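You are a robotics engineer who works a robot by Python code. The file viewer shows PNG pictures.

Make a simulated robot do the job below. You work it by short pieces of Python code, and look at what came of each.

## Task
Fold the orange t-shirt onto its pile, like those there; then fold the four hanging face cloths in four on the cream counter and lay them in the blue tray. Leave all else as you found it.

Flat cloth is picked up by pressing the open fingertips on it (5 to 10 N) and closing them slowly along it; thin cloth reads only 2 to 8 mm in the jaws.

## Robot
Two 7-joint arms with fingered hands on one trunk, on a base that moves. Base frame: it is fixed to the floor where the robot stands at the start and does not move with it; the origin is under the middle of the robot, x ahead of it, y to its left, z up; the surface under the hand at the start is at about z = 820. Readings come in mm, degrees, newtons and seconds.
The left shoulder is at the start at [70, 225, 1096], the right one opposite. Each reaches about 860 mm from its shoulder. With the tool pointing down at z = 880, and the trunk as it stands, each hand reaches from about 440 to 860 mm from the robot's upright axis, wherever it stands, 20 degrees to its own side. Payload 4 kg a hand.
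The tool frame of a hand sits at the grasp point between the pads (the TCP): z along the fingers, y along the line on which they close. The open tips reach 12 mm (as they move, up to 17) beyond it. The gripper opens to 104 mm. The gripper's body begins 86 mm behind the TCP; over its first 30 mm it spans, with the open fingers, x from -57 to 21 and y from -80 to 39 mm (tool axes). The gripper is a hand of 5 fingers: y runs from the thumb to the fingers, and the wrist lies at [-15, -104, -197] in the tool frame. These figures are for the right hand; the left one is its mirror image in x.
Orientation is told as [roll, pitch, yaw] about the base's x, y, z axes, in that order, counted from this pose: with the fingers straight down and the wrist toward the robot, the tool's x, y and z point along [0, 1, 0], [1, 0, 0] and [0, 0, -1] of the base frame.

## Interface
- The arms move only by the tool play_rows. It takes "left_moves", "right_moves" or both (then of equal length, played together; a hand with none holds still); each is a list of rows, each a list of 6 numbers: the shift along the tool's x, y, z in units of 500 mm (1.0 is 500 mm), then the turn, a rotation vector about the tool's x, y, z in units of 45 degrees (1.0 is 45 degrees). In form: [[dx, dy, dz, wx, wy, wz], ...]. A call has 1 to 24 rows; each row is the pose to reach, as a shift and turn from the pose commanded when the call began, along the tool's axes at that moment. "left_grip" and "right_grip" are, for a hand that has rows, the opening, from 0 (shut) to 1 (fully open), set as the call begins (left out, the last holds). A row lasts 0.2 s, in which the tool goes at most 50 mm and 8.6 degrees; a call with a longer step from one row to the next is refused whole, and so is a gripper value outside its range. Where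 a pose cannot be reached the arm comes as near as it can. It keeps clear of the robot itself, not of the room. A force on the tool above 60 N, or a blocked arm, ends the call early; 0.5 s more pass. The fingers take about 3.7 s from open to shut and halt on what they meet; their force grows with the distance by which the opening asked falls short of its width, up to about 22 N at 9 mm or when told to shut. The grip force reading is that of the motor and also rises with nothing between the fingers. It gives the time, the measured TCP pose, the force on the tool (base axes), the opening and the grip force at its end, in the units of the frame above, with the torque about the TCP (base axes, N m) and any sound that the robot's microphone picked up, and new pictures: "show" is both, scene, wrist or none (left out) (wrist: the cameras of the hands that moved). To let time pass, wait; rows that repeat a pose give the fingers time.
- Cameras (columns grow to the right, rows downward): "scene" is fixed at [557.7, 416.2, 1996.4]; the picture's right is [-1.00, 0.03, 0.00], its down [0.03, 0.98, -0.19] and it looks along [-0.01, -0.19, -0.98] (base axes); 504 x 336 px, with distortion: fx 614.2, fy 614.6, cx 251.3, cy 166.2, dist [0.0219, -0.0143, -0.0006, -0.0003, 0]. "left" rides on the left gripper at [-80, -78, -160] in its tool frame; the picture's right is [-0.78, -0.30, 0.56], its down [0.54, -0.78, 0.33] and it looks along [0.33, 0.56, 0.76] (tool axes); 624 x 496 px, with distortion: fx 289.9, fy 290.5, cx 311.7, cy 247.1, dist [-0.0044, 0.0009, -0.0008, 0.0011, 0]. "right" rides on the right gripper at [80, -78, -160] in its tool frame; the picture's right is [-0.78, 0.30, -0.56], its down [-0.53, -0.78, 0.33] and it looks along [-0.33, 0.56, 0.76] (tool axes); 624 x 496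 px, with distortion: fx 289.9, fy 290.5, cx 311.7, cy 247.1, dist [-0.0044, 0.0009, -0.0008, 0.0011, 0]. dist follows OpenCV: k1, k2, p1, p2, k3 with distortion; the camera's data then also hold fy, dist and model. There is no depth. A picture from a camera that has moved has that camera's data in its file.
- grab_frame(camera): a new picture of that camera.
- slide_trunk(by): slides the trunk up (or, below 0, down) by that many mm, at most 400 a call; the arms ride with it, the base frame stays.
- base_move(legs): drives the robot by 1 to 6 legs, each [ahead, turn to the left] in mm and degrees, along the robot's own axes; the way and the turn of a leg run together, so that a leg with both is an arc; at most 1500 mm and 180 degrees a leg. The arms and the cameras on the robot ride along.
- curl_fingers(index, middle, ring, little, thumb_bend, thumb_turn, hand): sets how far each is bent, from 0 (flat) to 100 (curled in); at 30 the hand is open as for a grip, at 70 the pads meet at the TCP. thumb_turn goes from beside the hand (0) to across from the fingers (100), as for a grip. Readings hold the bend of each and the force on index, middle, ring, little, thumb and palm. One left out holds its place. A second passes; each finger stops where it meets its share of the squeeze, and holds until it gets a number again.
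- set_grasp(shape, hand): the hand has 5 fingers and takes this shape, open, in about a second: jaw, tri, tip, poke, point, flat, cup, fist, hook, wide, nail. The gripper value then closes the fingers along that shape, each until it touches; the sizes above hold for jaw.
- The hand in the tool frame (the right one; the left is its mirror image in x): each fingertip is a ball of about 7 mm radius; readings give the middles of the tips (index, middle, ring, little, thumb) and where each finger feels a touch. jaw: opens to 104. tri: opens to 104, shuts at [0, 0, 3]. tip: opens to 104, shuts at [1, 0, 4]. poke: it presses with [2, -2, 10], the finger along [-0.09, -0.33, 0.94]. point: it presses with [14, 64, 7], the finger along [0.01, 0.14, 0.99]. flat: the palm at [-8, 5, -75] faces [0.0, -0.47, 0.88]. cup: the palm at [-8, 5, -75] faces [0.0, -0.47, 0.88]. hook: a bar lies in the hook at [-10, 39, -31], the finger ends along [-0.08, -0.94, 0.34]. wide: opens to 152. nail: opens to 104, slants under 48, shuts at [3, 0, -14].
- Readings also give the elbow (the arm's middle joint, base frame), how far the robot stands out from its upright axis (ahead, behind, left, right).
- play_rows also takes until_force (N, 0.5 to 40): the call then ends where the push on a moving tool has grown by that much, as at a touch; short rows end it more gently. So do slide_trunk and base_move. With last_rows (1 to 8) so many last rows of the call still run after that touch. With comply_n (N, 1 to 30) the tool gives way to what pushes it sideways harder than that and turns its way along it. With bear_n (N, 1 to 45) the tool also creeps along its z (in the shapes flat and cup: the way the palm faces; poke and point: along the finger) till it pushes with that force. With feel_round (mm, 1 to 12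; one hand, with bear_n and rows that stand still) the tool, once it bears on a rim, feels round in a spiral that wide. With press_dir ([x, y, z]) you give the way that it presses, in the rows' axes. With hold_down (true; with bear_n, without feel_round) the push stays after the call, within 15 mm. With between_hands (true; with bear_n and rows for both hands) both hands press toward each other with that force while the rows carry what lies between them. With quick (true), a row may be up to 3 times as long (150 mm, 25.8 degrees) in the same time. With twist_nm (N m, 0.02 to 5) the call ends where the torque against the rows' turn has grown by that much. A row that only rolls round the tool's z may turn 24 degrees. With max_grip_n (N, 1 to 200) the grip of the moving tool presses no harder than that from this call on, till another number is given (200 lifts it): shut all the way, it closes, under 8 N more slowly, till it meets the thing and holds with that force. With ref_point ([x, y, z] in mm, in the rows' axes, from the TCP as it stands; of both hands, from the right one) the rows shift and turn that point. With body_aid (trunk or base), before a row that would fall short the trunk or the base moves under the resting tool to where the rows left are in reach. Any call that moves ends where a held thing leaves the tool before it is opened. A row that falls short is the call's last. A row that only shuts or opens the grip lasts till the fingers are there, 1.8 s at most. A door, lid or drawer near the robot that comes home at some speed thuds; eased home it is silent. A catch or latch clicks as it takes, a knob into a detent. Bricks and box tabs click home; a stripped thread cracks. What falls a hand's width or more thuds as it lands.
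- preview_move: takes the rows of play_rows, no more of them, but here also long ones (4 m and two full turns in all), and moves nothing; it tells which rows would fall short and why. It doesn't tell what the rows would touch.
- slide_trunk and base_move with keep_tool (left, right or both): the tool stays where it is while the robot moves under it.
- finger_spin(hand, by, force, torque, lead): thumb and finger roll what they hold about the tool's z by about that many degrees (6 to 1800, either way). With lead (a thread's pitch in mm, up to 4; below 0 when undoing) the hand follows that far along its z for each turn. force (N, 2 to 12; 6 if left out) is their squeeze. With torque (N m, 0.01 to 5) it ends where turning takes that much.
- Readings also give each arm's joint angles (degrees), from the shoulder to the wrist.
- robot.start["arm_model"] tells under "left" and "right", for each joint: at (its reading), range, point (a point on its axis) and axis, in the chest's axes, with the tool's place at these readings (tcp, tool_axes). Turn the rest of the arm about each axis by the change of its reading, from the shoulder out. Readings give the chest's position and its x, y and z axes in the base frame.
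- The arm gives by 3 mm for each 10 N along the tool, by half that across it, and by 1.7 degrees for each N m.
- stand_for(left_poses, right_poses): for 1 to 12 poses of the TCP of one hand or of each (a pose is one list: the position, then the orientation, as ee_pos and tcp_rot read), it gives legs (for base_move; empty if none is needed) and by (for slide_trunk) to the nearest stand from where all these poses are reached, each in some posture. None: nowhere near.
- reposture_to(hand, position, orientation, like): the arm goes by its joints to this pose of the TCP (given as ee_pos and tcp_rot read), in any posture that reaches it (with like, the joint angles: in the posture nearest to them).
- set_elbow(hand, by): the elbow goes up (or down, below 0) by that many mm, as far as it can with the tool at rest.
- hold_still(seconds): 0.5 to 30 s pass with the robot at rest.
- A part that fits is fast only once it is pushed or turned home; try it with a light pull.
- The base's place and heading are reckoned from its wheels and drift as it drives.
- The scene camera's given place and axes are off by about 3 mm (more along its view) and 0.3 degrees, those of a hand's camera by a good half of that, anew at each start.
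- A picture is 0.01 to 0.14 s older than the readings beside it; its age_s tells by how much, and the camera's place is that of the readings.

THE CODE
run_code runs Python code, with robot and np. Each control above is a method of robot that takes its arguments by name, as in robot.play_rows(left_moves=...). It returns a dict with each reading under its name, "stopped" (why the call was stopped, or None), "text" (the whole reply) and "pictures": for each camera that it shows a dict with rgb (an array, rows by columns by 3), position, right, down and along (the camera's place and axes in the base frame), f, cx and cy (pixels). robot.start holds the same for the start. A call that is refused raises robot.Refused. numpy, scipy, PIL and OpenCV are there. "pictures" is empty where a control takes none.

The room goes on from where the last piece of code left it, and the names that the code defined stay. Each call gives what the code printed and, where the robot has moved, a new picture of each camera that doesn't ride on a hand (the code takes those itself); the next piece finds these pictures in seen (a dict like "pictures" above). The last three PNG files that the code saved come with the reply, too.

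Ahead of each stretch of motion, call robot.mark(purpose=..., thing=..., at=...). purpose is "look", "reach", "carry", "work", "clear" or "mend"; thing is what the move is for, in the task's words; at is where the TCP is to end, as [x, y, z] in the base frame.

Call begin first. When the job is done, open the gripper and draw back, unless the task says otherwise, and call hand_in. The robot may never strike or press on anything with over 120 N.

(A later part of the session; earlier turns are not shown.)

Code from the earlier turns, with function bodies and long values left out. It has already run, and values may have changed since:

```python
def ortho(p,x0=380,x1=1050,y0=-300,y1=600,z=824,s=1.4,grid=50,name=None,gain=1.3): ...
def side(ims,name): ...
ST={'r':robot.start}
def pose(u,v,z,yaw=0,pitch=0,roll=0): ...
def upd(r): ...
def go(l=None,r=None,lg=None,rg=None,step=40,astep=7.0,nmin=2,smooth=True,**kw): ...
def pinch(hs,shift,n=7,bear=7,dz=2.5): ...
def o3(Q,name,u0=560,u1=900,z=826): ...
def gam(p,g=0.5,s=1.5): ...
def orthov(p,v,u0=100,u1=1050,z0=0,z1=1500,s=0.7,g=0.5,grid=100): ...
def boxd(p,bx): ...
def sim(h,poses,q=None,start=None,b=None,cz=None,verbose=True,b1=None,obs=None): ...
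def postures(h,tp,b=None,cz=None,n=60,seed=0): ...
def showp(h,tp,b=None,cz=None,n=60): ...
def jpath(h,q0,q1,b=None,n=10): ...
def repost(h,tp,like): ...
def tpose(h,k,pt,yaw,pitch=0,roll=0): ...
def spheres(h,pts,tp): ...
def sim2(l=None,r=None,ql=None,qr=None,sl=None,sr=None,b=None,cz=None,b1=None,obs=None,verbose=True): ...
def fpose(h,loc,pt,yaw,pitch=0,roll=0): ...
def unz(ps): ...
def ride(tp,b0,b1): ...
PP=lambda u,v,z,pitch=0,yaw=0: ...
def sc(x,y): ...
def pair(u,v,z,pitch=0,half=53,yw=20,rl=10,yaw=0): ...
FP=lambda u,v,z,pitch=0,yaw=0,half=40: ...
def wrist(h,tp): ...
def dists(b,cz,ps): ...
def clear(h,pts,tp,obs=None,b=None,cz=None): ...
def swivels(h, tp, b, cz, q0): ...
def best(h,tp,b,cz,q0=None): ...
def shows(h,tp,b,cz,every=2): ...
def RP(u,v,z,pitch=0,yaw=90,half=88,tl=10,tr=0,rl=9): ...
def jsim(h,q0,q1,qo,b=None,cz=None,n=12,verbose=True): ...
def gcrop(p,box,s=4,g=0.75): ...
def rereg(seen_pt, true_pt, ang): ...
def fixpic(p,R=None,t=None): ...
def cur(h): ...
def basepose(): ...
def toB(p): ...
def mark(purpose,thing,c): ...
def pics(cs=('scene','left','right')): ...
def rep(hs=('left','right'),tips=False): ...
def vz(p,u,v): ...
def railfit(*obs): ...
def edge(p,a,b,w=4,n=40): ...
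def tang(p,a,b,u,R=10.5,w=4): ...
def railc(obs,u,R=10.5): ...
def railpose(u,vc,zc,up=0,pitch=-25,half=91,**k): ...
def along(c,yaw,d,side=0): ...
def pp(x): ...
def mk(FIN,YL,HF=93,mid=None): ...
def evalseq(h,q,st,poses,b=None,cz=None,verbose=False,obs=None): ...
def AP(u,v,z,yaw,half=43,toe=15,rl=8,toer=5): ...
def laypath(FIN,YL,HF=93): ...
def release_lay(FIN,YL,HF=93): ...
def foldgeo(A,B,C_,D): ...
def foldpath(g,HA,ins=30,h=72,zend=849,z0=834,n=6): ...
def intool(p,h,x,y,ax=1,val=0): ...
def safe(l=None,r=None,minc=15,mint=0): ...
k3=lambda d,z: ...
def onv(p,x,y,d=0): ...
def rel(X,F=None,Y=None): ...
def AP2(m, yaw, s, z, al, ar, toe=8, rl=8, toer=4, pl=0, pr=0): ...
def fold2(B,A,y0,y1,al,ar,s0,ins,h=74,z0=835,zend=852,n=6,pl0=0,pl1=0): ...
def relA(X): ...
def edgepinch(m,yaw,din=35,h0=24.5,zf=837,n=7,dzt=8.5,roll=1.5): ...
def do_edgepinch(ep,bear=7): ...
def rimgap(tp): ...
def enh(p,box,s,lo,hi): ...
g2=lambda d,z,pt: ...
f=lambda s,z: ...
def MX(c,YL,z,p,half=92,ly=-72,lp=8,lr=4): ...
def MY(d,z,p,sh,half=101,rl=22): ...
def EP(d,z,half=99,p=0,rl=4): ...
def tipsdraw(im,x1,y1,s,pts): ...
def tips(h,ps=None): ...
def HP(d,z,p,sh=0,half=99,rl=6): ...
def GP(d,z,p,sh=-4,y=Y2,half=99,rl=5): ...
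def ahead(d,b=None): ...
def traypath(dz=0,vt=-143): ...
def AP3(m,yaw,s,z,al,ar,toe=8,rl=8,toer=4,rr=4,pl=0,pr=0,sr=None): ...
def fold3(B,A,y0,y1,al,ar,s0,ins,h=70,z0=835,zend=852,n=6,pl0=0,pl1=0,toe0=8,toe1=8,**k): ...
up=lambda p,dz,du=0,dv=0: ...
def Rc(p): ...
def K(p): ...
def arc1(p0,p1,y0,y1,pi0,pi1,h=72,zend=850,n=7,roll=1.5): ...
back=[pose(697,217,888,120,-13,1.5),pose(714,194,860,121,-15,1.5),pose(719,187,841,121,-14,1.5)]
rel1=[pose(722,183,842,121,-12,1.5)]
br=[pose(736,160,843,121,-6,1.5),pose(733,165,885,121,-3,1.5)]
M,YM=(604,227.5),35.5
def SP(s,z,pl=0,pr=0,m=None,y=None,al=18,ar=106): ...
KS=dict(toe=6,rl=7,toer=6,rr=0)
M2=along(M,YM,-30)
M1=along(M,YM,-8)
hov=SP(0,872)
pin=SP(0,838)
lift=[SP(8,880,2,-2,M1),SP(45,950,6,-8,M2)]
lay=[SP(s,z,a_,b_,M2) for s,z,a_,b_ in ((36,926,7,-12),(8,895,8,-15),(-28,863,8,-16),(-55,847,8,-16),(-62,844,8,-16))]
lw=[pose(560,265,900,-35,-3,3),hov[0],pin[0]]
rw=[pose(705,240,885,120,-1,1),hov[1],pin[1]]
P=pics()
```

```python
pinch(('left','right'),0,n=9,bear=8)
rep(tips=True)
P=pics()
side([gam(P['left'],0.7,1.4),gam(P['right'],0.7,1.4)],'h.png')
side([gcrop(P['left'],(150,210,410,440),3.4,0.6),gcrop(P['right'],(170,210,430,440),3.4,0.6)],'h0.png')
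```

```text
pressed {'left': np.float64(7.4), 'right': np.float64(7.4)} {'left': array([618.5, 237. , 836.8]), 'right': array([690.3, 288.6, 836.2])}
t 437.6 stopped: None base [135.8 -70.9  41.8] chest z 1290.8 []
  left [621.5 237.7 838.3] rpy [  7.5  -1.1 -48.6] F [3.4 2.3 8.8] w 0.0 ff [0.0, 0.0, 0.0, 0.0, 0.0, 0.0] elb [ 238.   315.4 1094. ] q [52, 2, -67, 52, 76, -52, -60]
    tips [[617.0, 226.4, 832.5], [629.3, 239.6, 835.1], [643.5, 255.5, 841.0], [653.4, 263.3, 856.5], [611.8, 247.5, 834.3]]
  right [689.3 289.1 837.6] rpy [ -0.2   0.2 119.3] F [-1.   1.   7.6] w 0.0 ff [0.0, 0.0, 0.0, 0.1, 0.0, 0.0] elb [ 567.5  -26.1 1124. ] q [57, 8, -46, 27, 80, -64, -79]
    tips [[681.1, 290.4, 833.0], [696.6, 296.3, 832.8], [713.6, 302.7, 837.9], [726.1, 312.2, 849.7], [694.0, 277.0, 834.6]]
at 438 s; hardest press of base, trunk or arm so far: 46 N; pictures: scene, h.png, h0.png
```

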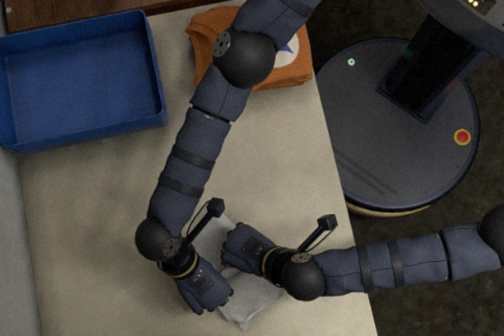

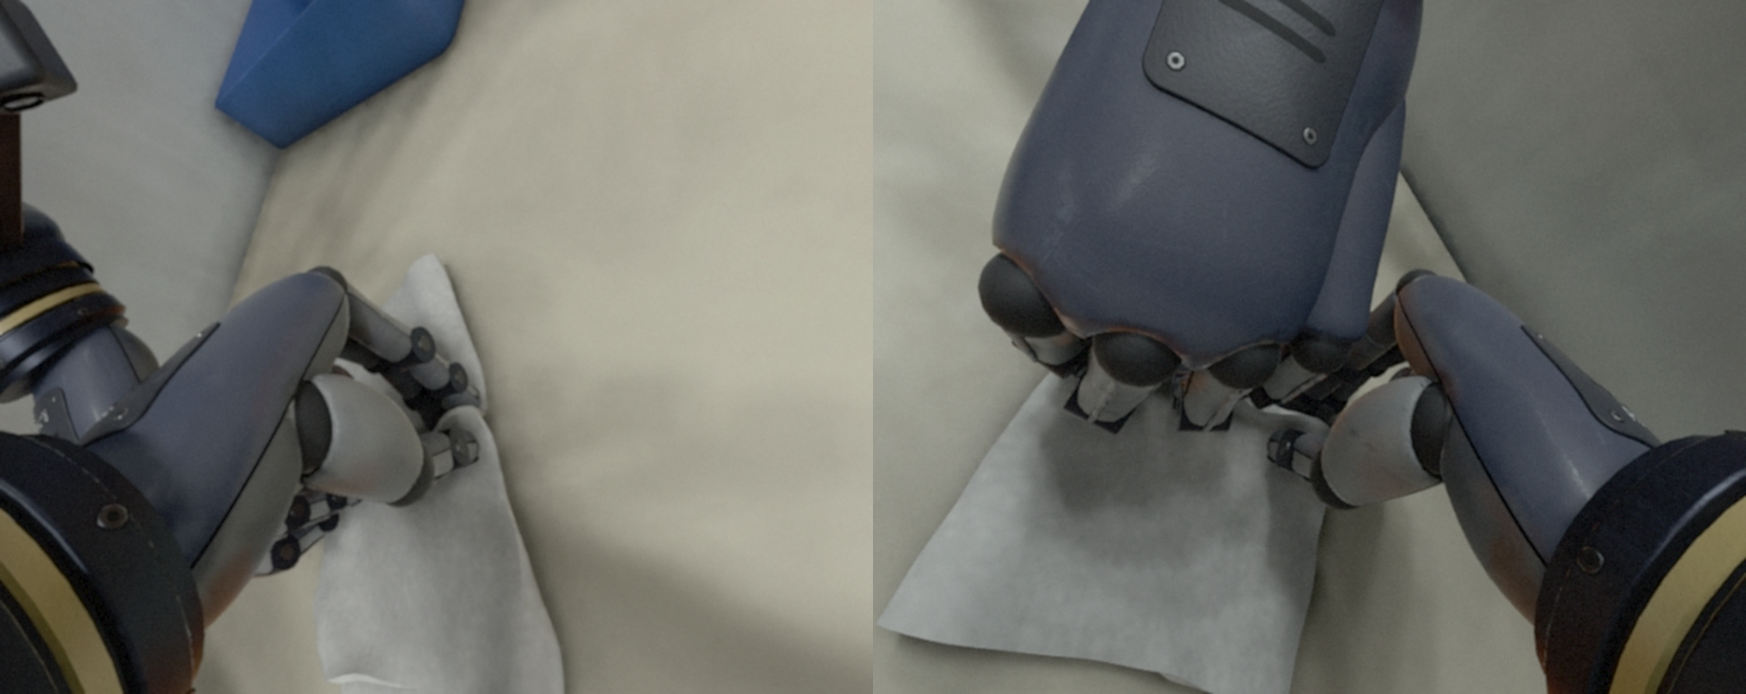

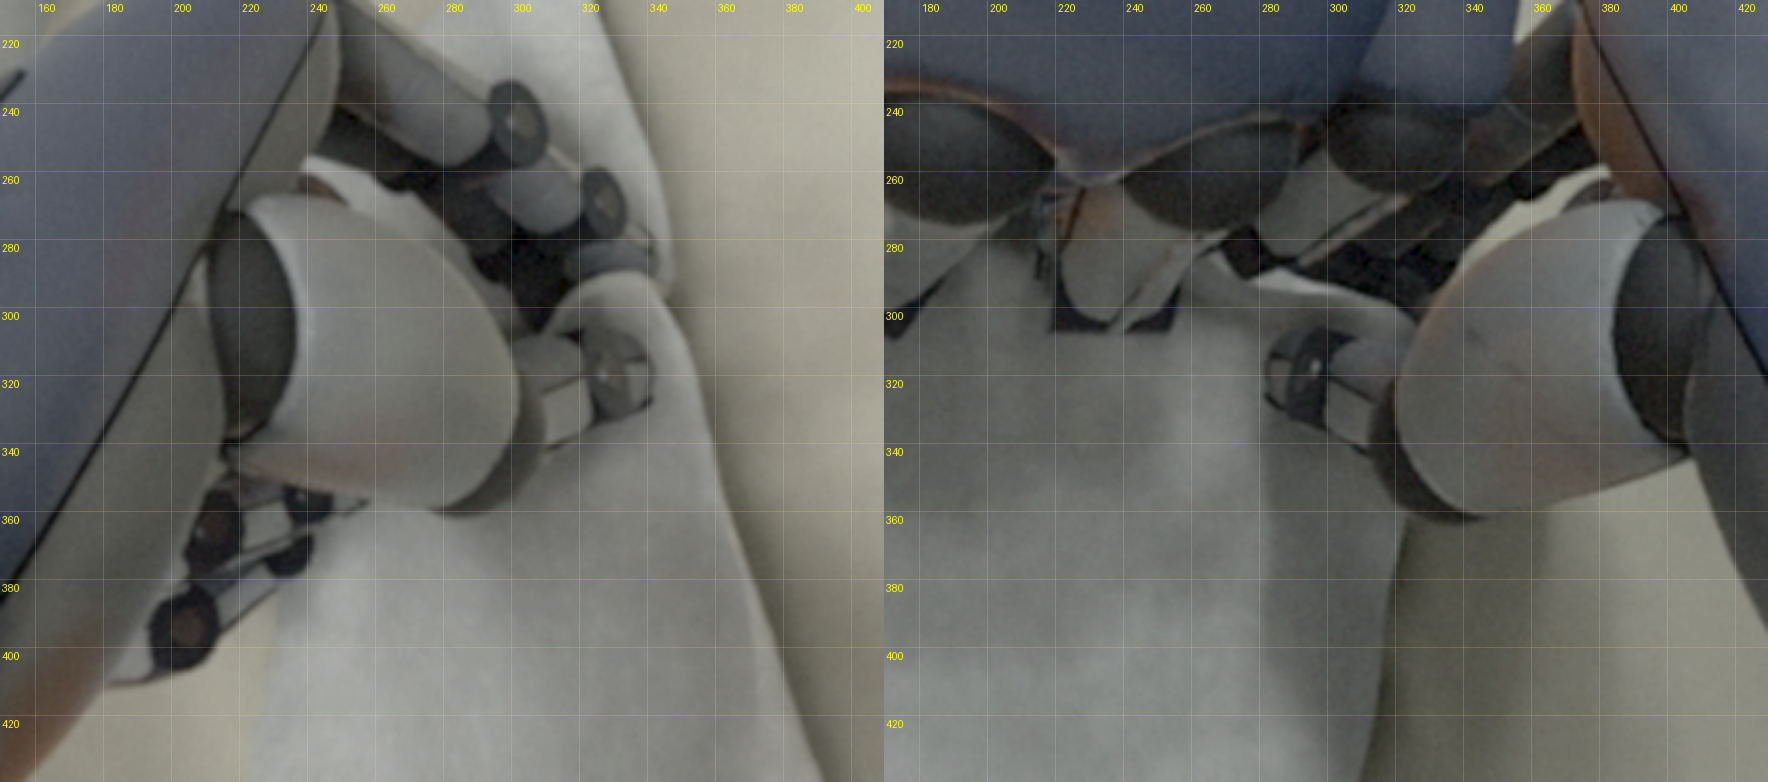

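```python
mark('work','beige face cloth',lift[-1][1])
go(*unz(lift[:1]),step=14)
P=pics(('left','right'))
side([gam(P['left'],0.7,1.4),gam(P['right'],0.7,1.4)],'h0.png')
rep()
```

```text
OFF by 6.2 []
t 439.1 stopped: None base [135.6 -70.9  41.8] chest z 1290.8 []
  left [606.9 240.9 873.9] rpy [  6.5   1.1 -48.5] F [ 4.5  1.6 -1.8] w 0.0 ff [0.1, 0.0, 0.0, 0.0, 0.2, 0.0] elb [ 226.6  337.4 1104. ] q [54, 6, -68, 62, 73, -57, -50]
  right [678.5 289.7 874.1] rpy [  0.3  -1.8 119.8] F [-3.3 -0.5 -1.1] w 0.0 ff [0.0, 0.0, 0.0, 0.0, 0.0, 0.0] elb [ 580.1  -56.6 1114. ] q [55, 13, -46, 42, 79, -67, -69]
at 439 s; hardest press of base, trunk or arm so far: 46 N; pictures: scene, h0.png
```

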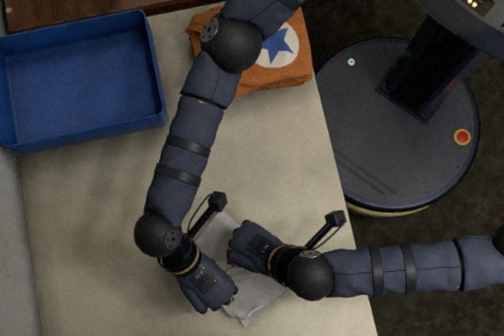

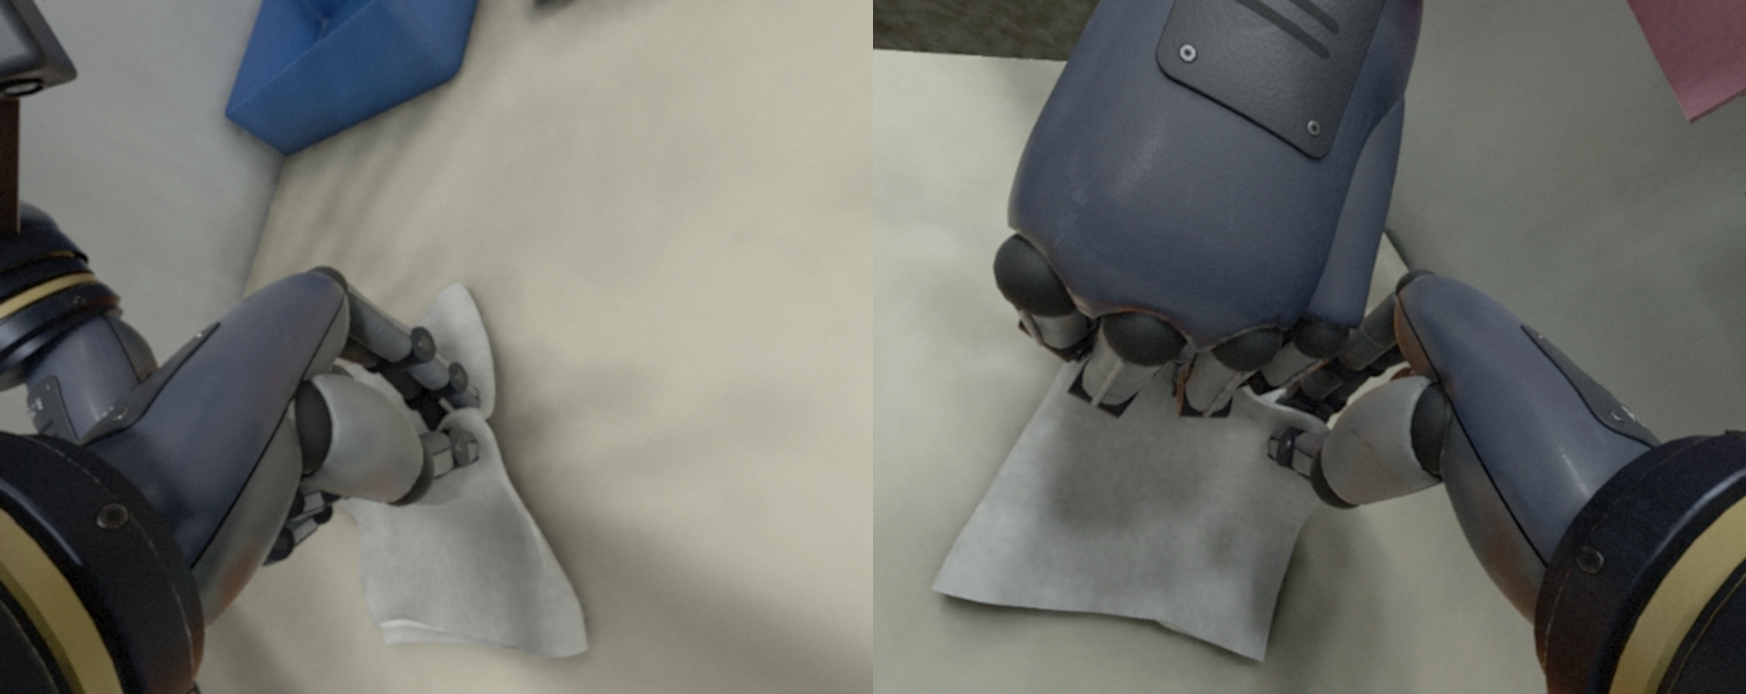

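```python
def SP(s,z,pl=0,pr=0,m=None,y=None,al=20,ar=105): return AP3(M if m is None else m,YM if y is None else y,s,z,al,ar,pl=pl,pr=pr,**KS)
lift2=[SP(20,915,4,-5,along(M,YM,-20)),SP(45,952,6,-8,M2)]
if safe(*unz(lift2),minc=10): go(*unz(lift2),step=16)
rep()
P=pics()
side([gam(P['left'],0.7,1.4),gam(P['right'],0.7,1.4)],'h.png')
```

```text
left end q [59, 15, -68, 80, 71, -67, -37] elb [ 203.  382. 1132.] err 1 {}
right end q [53, 18, -44, 62, 80, -69, -55] elb [ 591.  -82. 1109.] err 0 {}
t 440.8 stopped: None base [135.7 -71.   41.8] chest z 1290.8 []
  left [569.1 257.8 952.3] rpy [  7.    5.6 -47.8] F [ 3.9  1.2 -2.4] w 0.0 ff [0.0, 0.1, 0.0, 0.0, 0.1, 0.1] elb [ 203.4  379.7 1131. ] q [59, 15, -67, 80, 70, -68, -37]
  right [639.7 307.5 951.9] rpy [  0.2  -8.  119.5] F [-2.8  0.7 -1.4] w 0.0 ff [0.0, 0.0, 0.1, 0.1, 0.1, 0.0] elb [ 588.1  -80.  1109. ] q [53, 17, -44, 61, 79, -70, -56]
at 441 s; hardest press of base, trunk or arm so far: 46 N; pictures: scene, h.png
```

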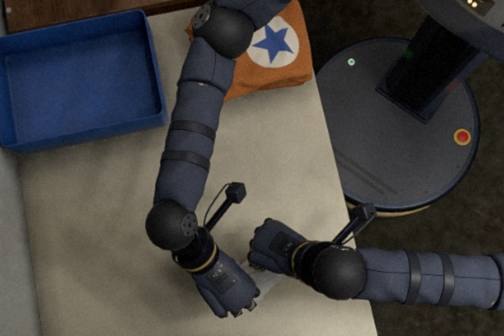

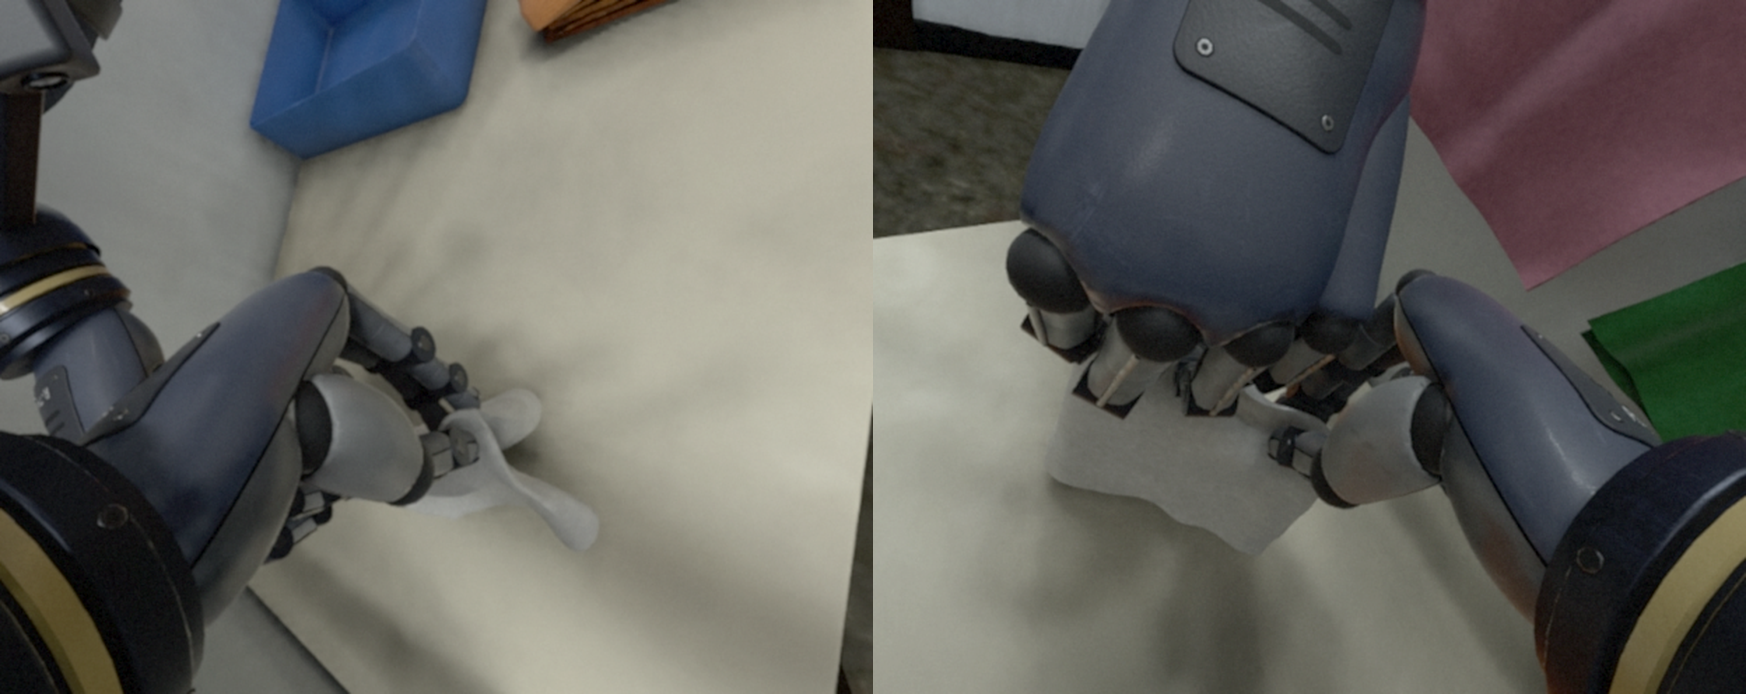

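```python
lay=[SP(s,z,a_,b_,M2) for s,z,a_,b_ in ((50,939,6,-10),(15,920,7,-13),(-18,895,8,-15),(-50,864,8,-16),(-74,848,8,-16),(-80,845,8,-16))]
if safe(*unz(lay),minc=10,mint=-3):
    mark('work','beige face cloth',lay[-1][1])
    go(*unz(lay),step=18)
rep()
P=pics()
side([gam(P['left'],0.7,1.4),gam(P['right'],0.7,1.4)],'h.png')
ortho(P['scene'],480,820,60,420,z=830,s=2.4,name='o.png')
```

```text
left end q [54, -9, -74, 50, 63, -55, -41] elb [ 282.  269. 1107.] err 0 {'torso': 6}
right end q [43, 23, -34, 45, 93, -70, -88] elb [ 584. -132. 1078.] err 0 {}
t 444.8 stopped: None base [135.6 -70.9  41.8] chest z 1289.6 []
  left [641.6 157.  846.1] rpy [  7.    7.4 -47.6] F [2.9 2.6 1.6] w 0.0 ff [0.0, 0.0, 0.0, 0.1, 0.1, 0.0] elb [ 289.4  280.1 1128. ] q [60, -8, -84, 49, 73, -50, -39]
  right [710.9 207.3 847.4] rpy [ -0.4 -16.3 119.5] F [-5.4  1.   2.3] w 0.0 ff [0.1, 0.0, 0.0, 0.0, 0.1, 0.0] elb [ 583.4 -132.3 1079. ] q [44, 23, -34, 45, 94, -70, -88]
at 445 s; hardest press of base, trunk or arm so far: 46 N; pictures: scene, h.png, o.png
```

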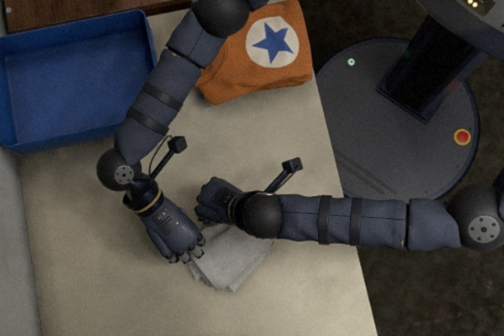

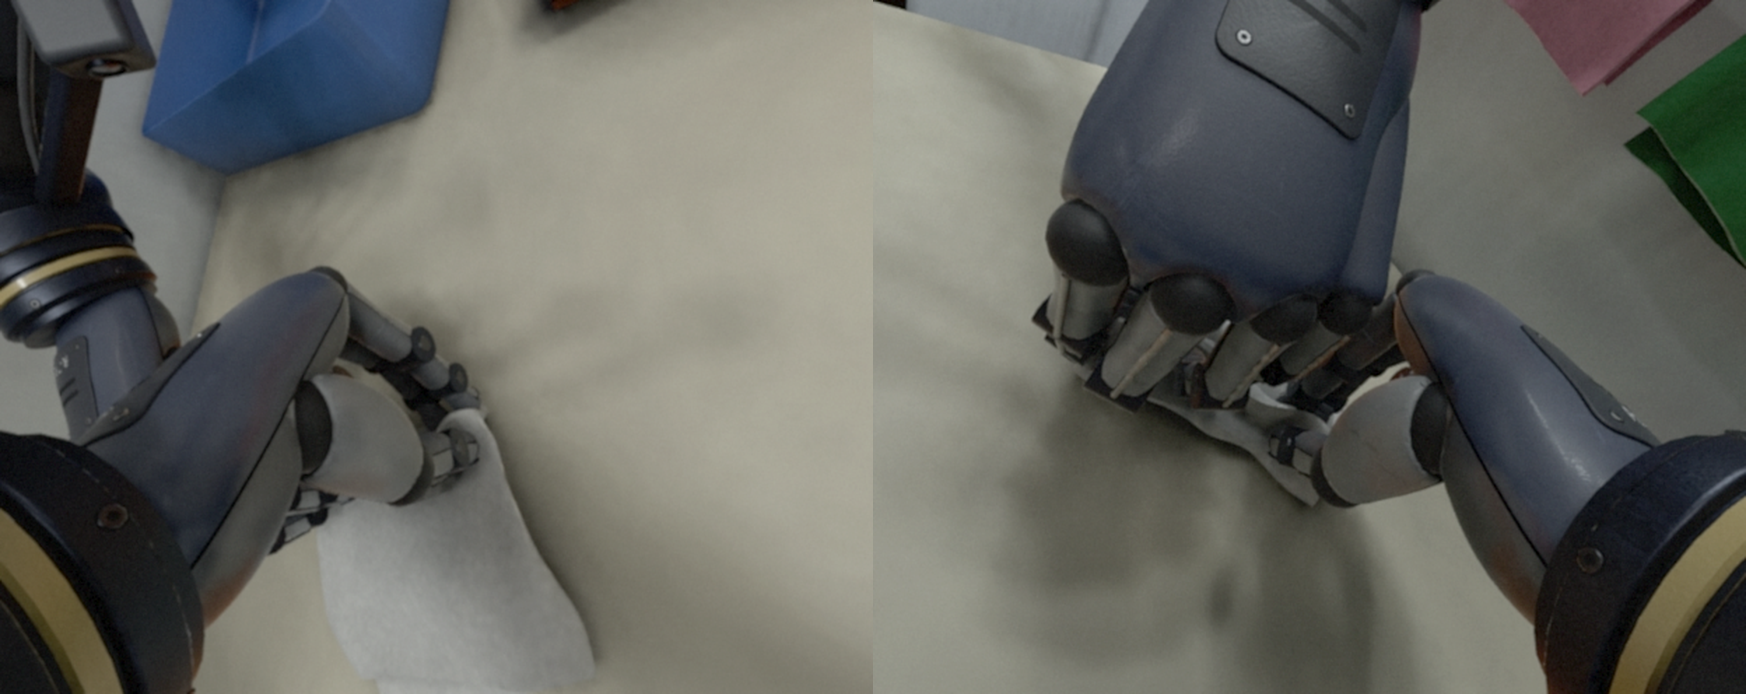

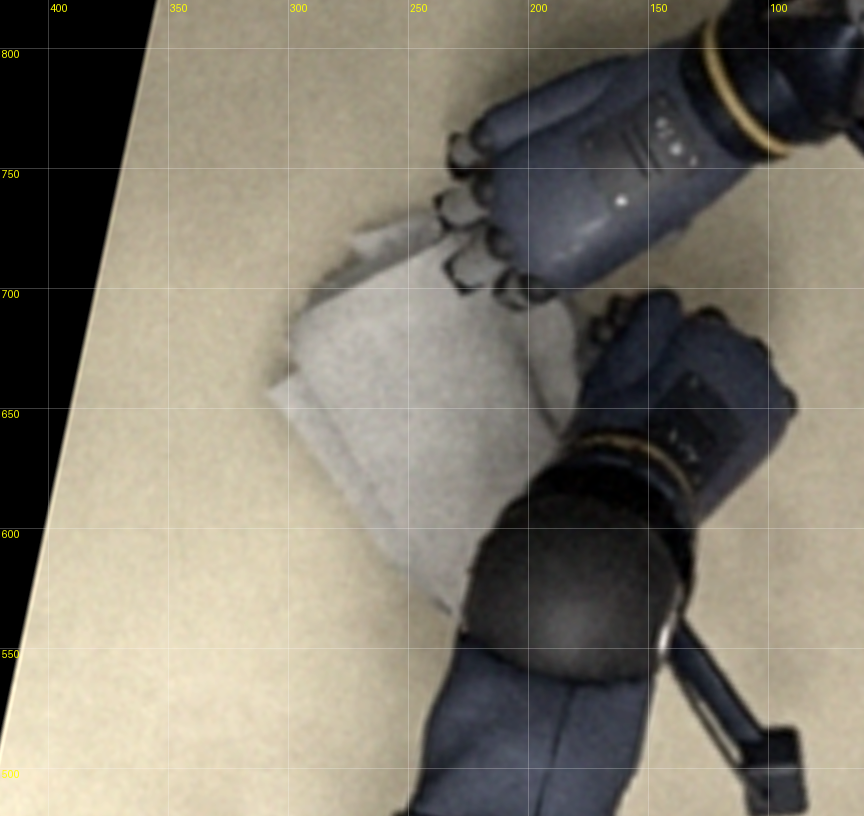

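```python
a=[SP(-85,849,6,-15,M2)];b=[SP(-110,851,-2,-8,M2),SP(-112,890,-6,-6,M2)]
if safe(*unz(a+b),minc=10,mint=-6):
    mark('clear','beige face cloth',b[-1][1])
    go(*unz(a),lg=0.27,rg=0.27,nmin=5)
    print(ST['ok'])
    go(*unz(b),step=16)
rep()
P=pics()
side([gam(P['left'],0.7,1.4),gam(P['right'],0.7,1.4)],'h.png')
ortho(P['scene'],480,820,60,420,z=830,s=2.4,name='o.png')
```

```text
left end q [58, -4, -77, 57, 78, -45, -44] elb [ 274.  298. 1118.] err 0 {'torso': 9}
right end q [46, 30, -39, 57, 87, -73, -74] elb [ 606. -159. 1099.] err 0 {}
True
t 448.0 stopped: None base [135.6 -70.9  41.8] chest z 1289.9 []
  left [660.9 129.8 890.8] rpy [  7.   -6.8 -49.1] F [-0.9  0.9 -1.1] w 31.3 ff [0.1, 0.0, 0.0, 0.0, 0.0, 0.1] elb [ 278.   306.3 1135. ] q [62, -3, -85, 57, 85, -41, -44]
  right [729.6 179.4 889.7] rpy [ -0.4  -5.7 119.2] F [-0.5  1.1 -1.7] w 28.6 ff [0.1, 0.1, 0.0, 0.0, 0.0, 0.0] elb [ 603.9 -159.5 1098. ] q [46, 30, -38, 58, 86, -73, -73]
at 448 s; hardest press of base, trunk or arm so far: 46 N; pictures: scene, h.png, o.png
```

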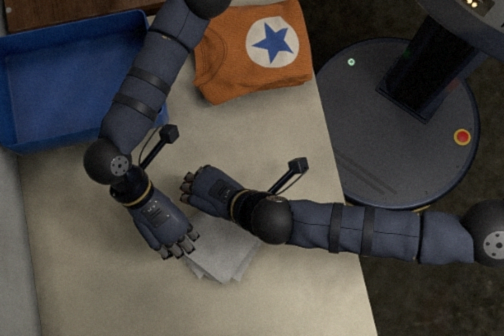

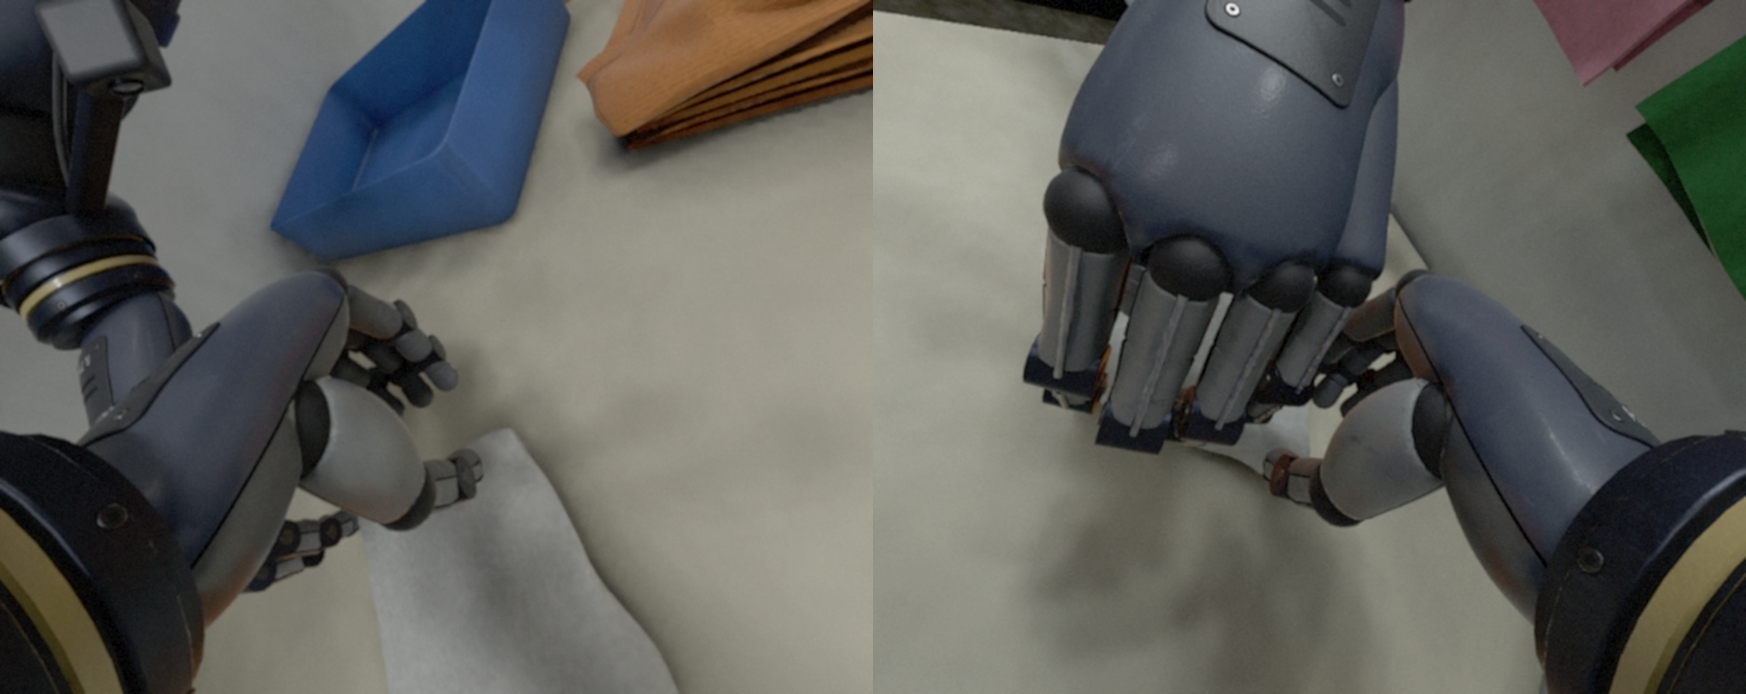

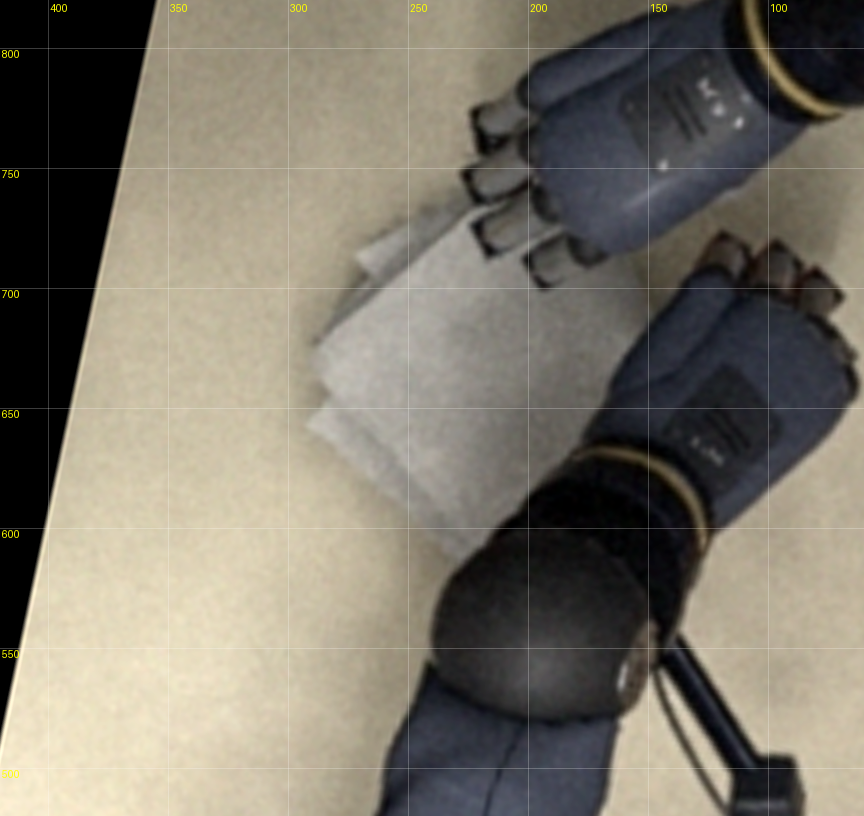

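```python
lw=[pose(600,200,900,-40,-6,5),pose(530,265,900,-25,-8,2),pose(480,290,900,-12,-8,0),pose(470,295,900,-5,-8,0)]
rw=[pose(728,172,890,112,-6,0),pose(715,155,885,90,-4,1),pose(660,140,875,62,-4,1),pose(590,150,862,40,-9,1.5)]
if safe(lw,rw,minc=10):
    mark('reach','beige face cloth',rw[-1])
    go(lw,rw,rg=0.33,step=36)
    if ST['ok']: upd(robot.slide_trunk(by=36))
rep()
P=pics()
side([gam(P['left'],0.7,1.4),gam(P['right'],0.7,1.4)],'h.png')
side([ortho(P['scene'],520,780,80,340,z=832,s=3.2),ortho(P['right'],520,780,80,340,z=832,s=3.2,gain=1.6)],'o.png')
```

```text
left end q [49, 41, -78, 108, 37, -43, 28] elb [  52.  428. 1122.] err 0 {'torso': 27}
right end q [5, 24, -34, 114, -7, -68, 45] elb [ 452. -253.  985.] err 0 {'pile': 32}
t 452.3 stopped: None base [135.6 -70.9  41.8] chest z 1325.5 []
  left [470.3 295.5 934.5] rpy [-0.3 -8.1 -5.2] F [-0.3  1.8 -0.7] w 31.3 ff [0.1, 0.0, 0.0, 0.1, 0.1, 0.1] elb [  49.5  424.9 1153. ] q [48, 41, -76, 107, 38, -43, 26]
  right [590.2 150.1 897.9] rpy [ 1.8 -8.9 40.3] F [-0.5  1.5  0. ] w 33.7 ff [0.0, 0.0, 0.0, 0.0, 0.0, 0.0] elb [ 451.1 -254.  1021. ] q [5, 24, -34, 114, -6, -68, 44]
at 452 s; hardest press of base, trunk or arm so far: 46 N; pictures: scene, h.png, o.png
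```

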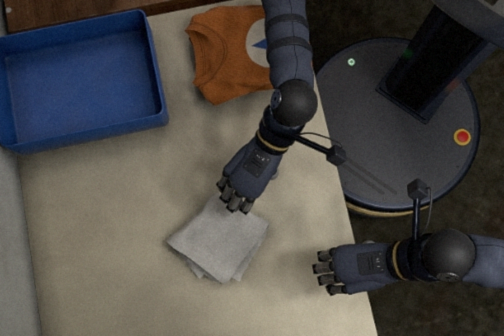

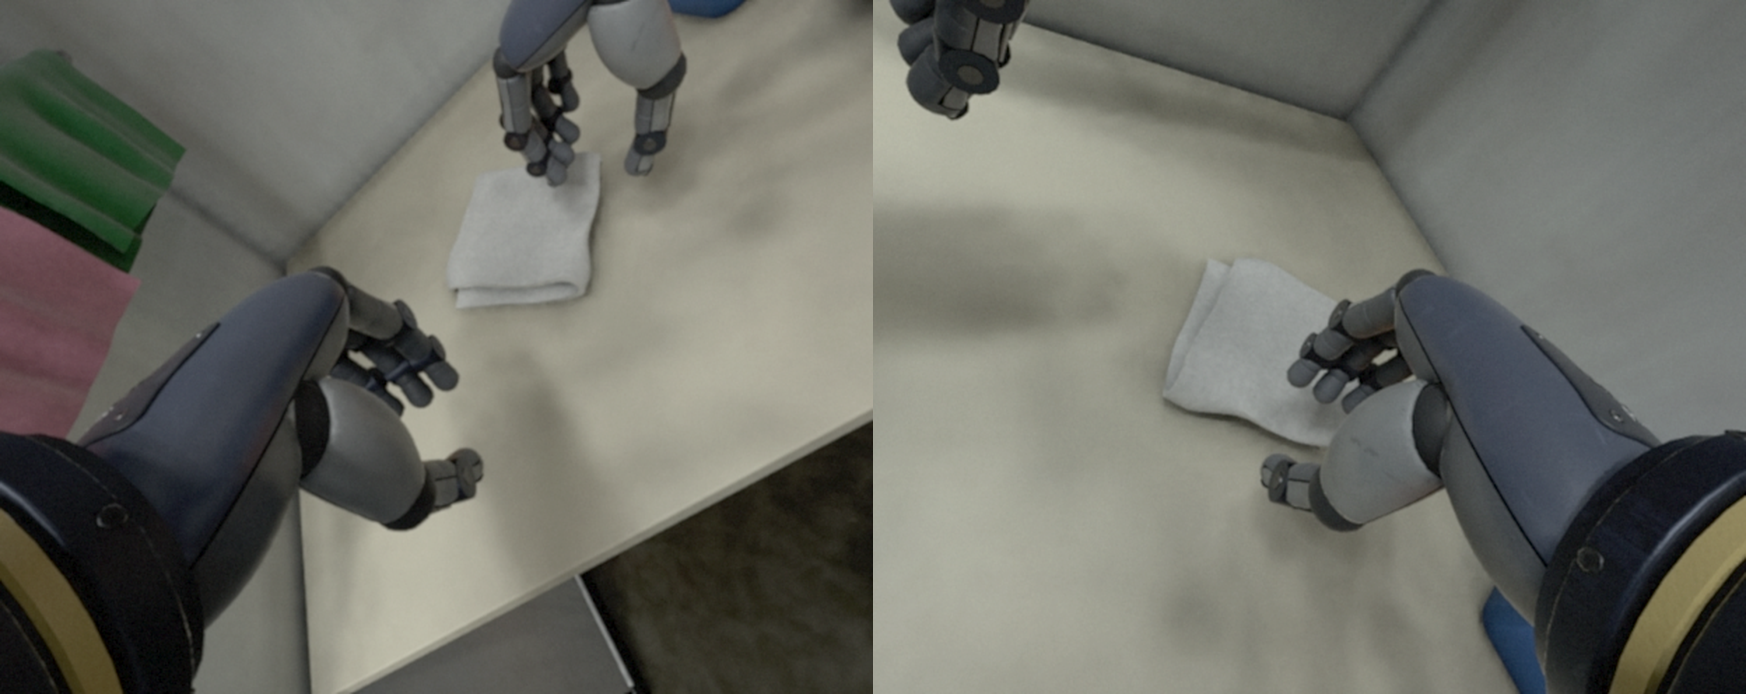

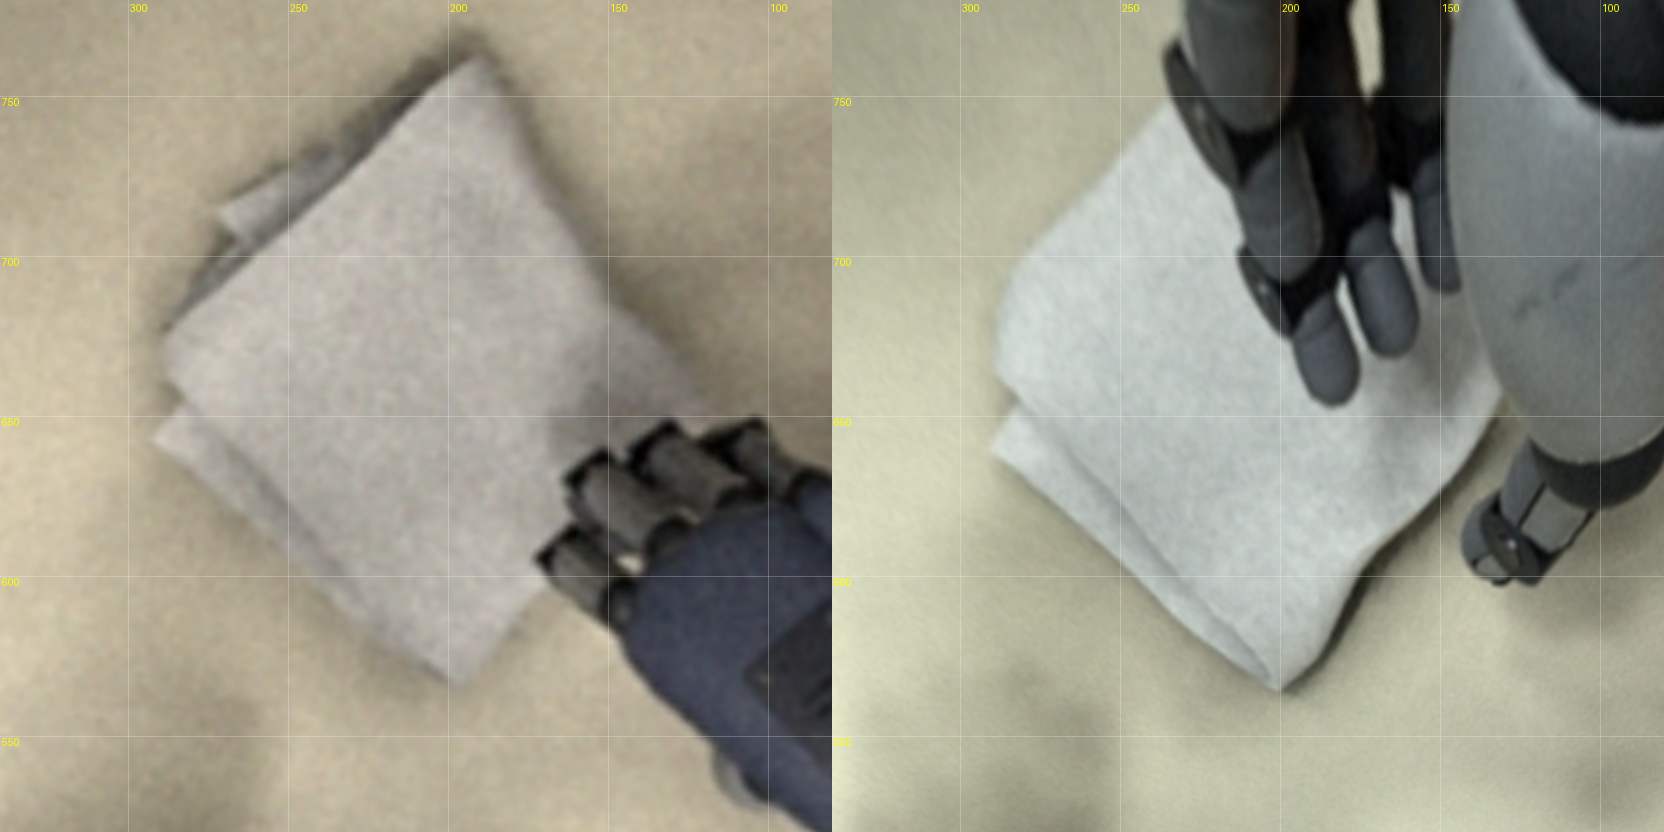

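```python
side([gcrop(P['left'],(305,95,445,235),6.5,0.6),gcrop(P['right'],(195,175,345,325),6,0.6)],'h.png')
enh_=ortho(P['scene'],540,780,100,320,z=830,s=5,grid=20,gain=1.25);enh_.save('o.png')
```

```text
at 452 s; hardest press of base, trunk or arm so far: 46 N; pictures: h.png, o.png
```

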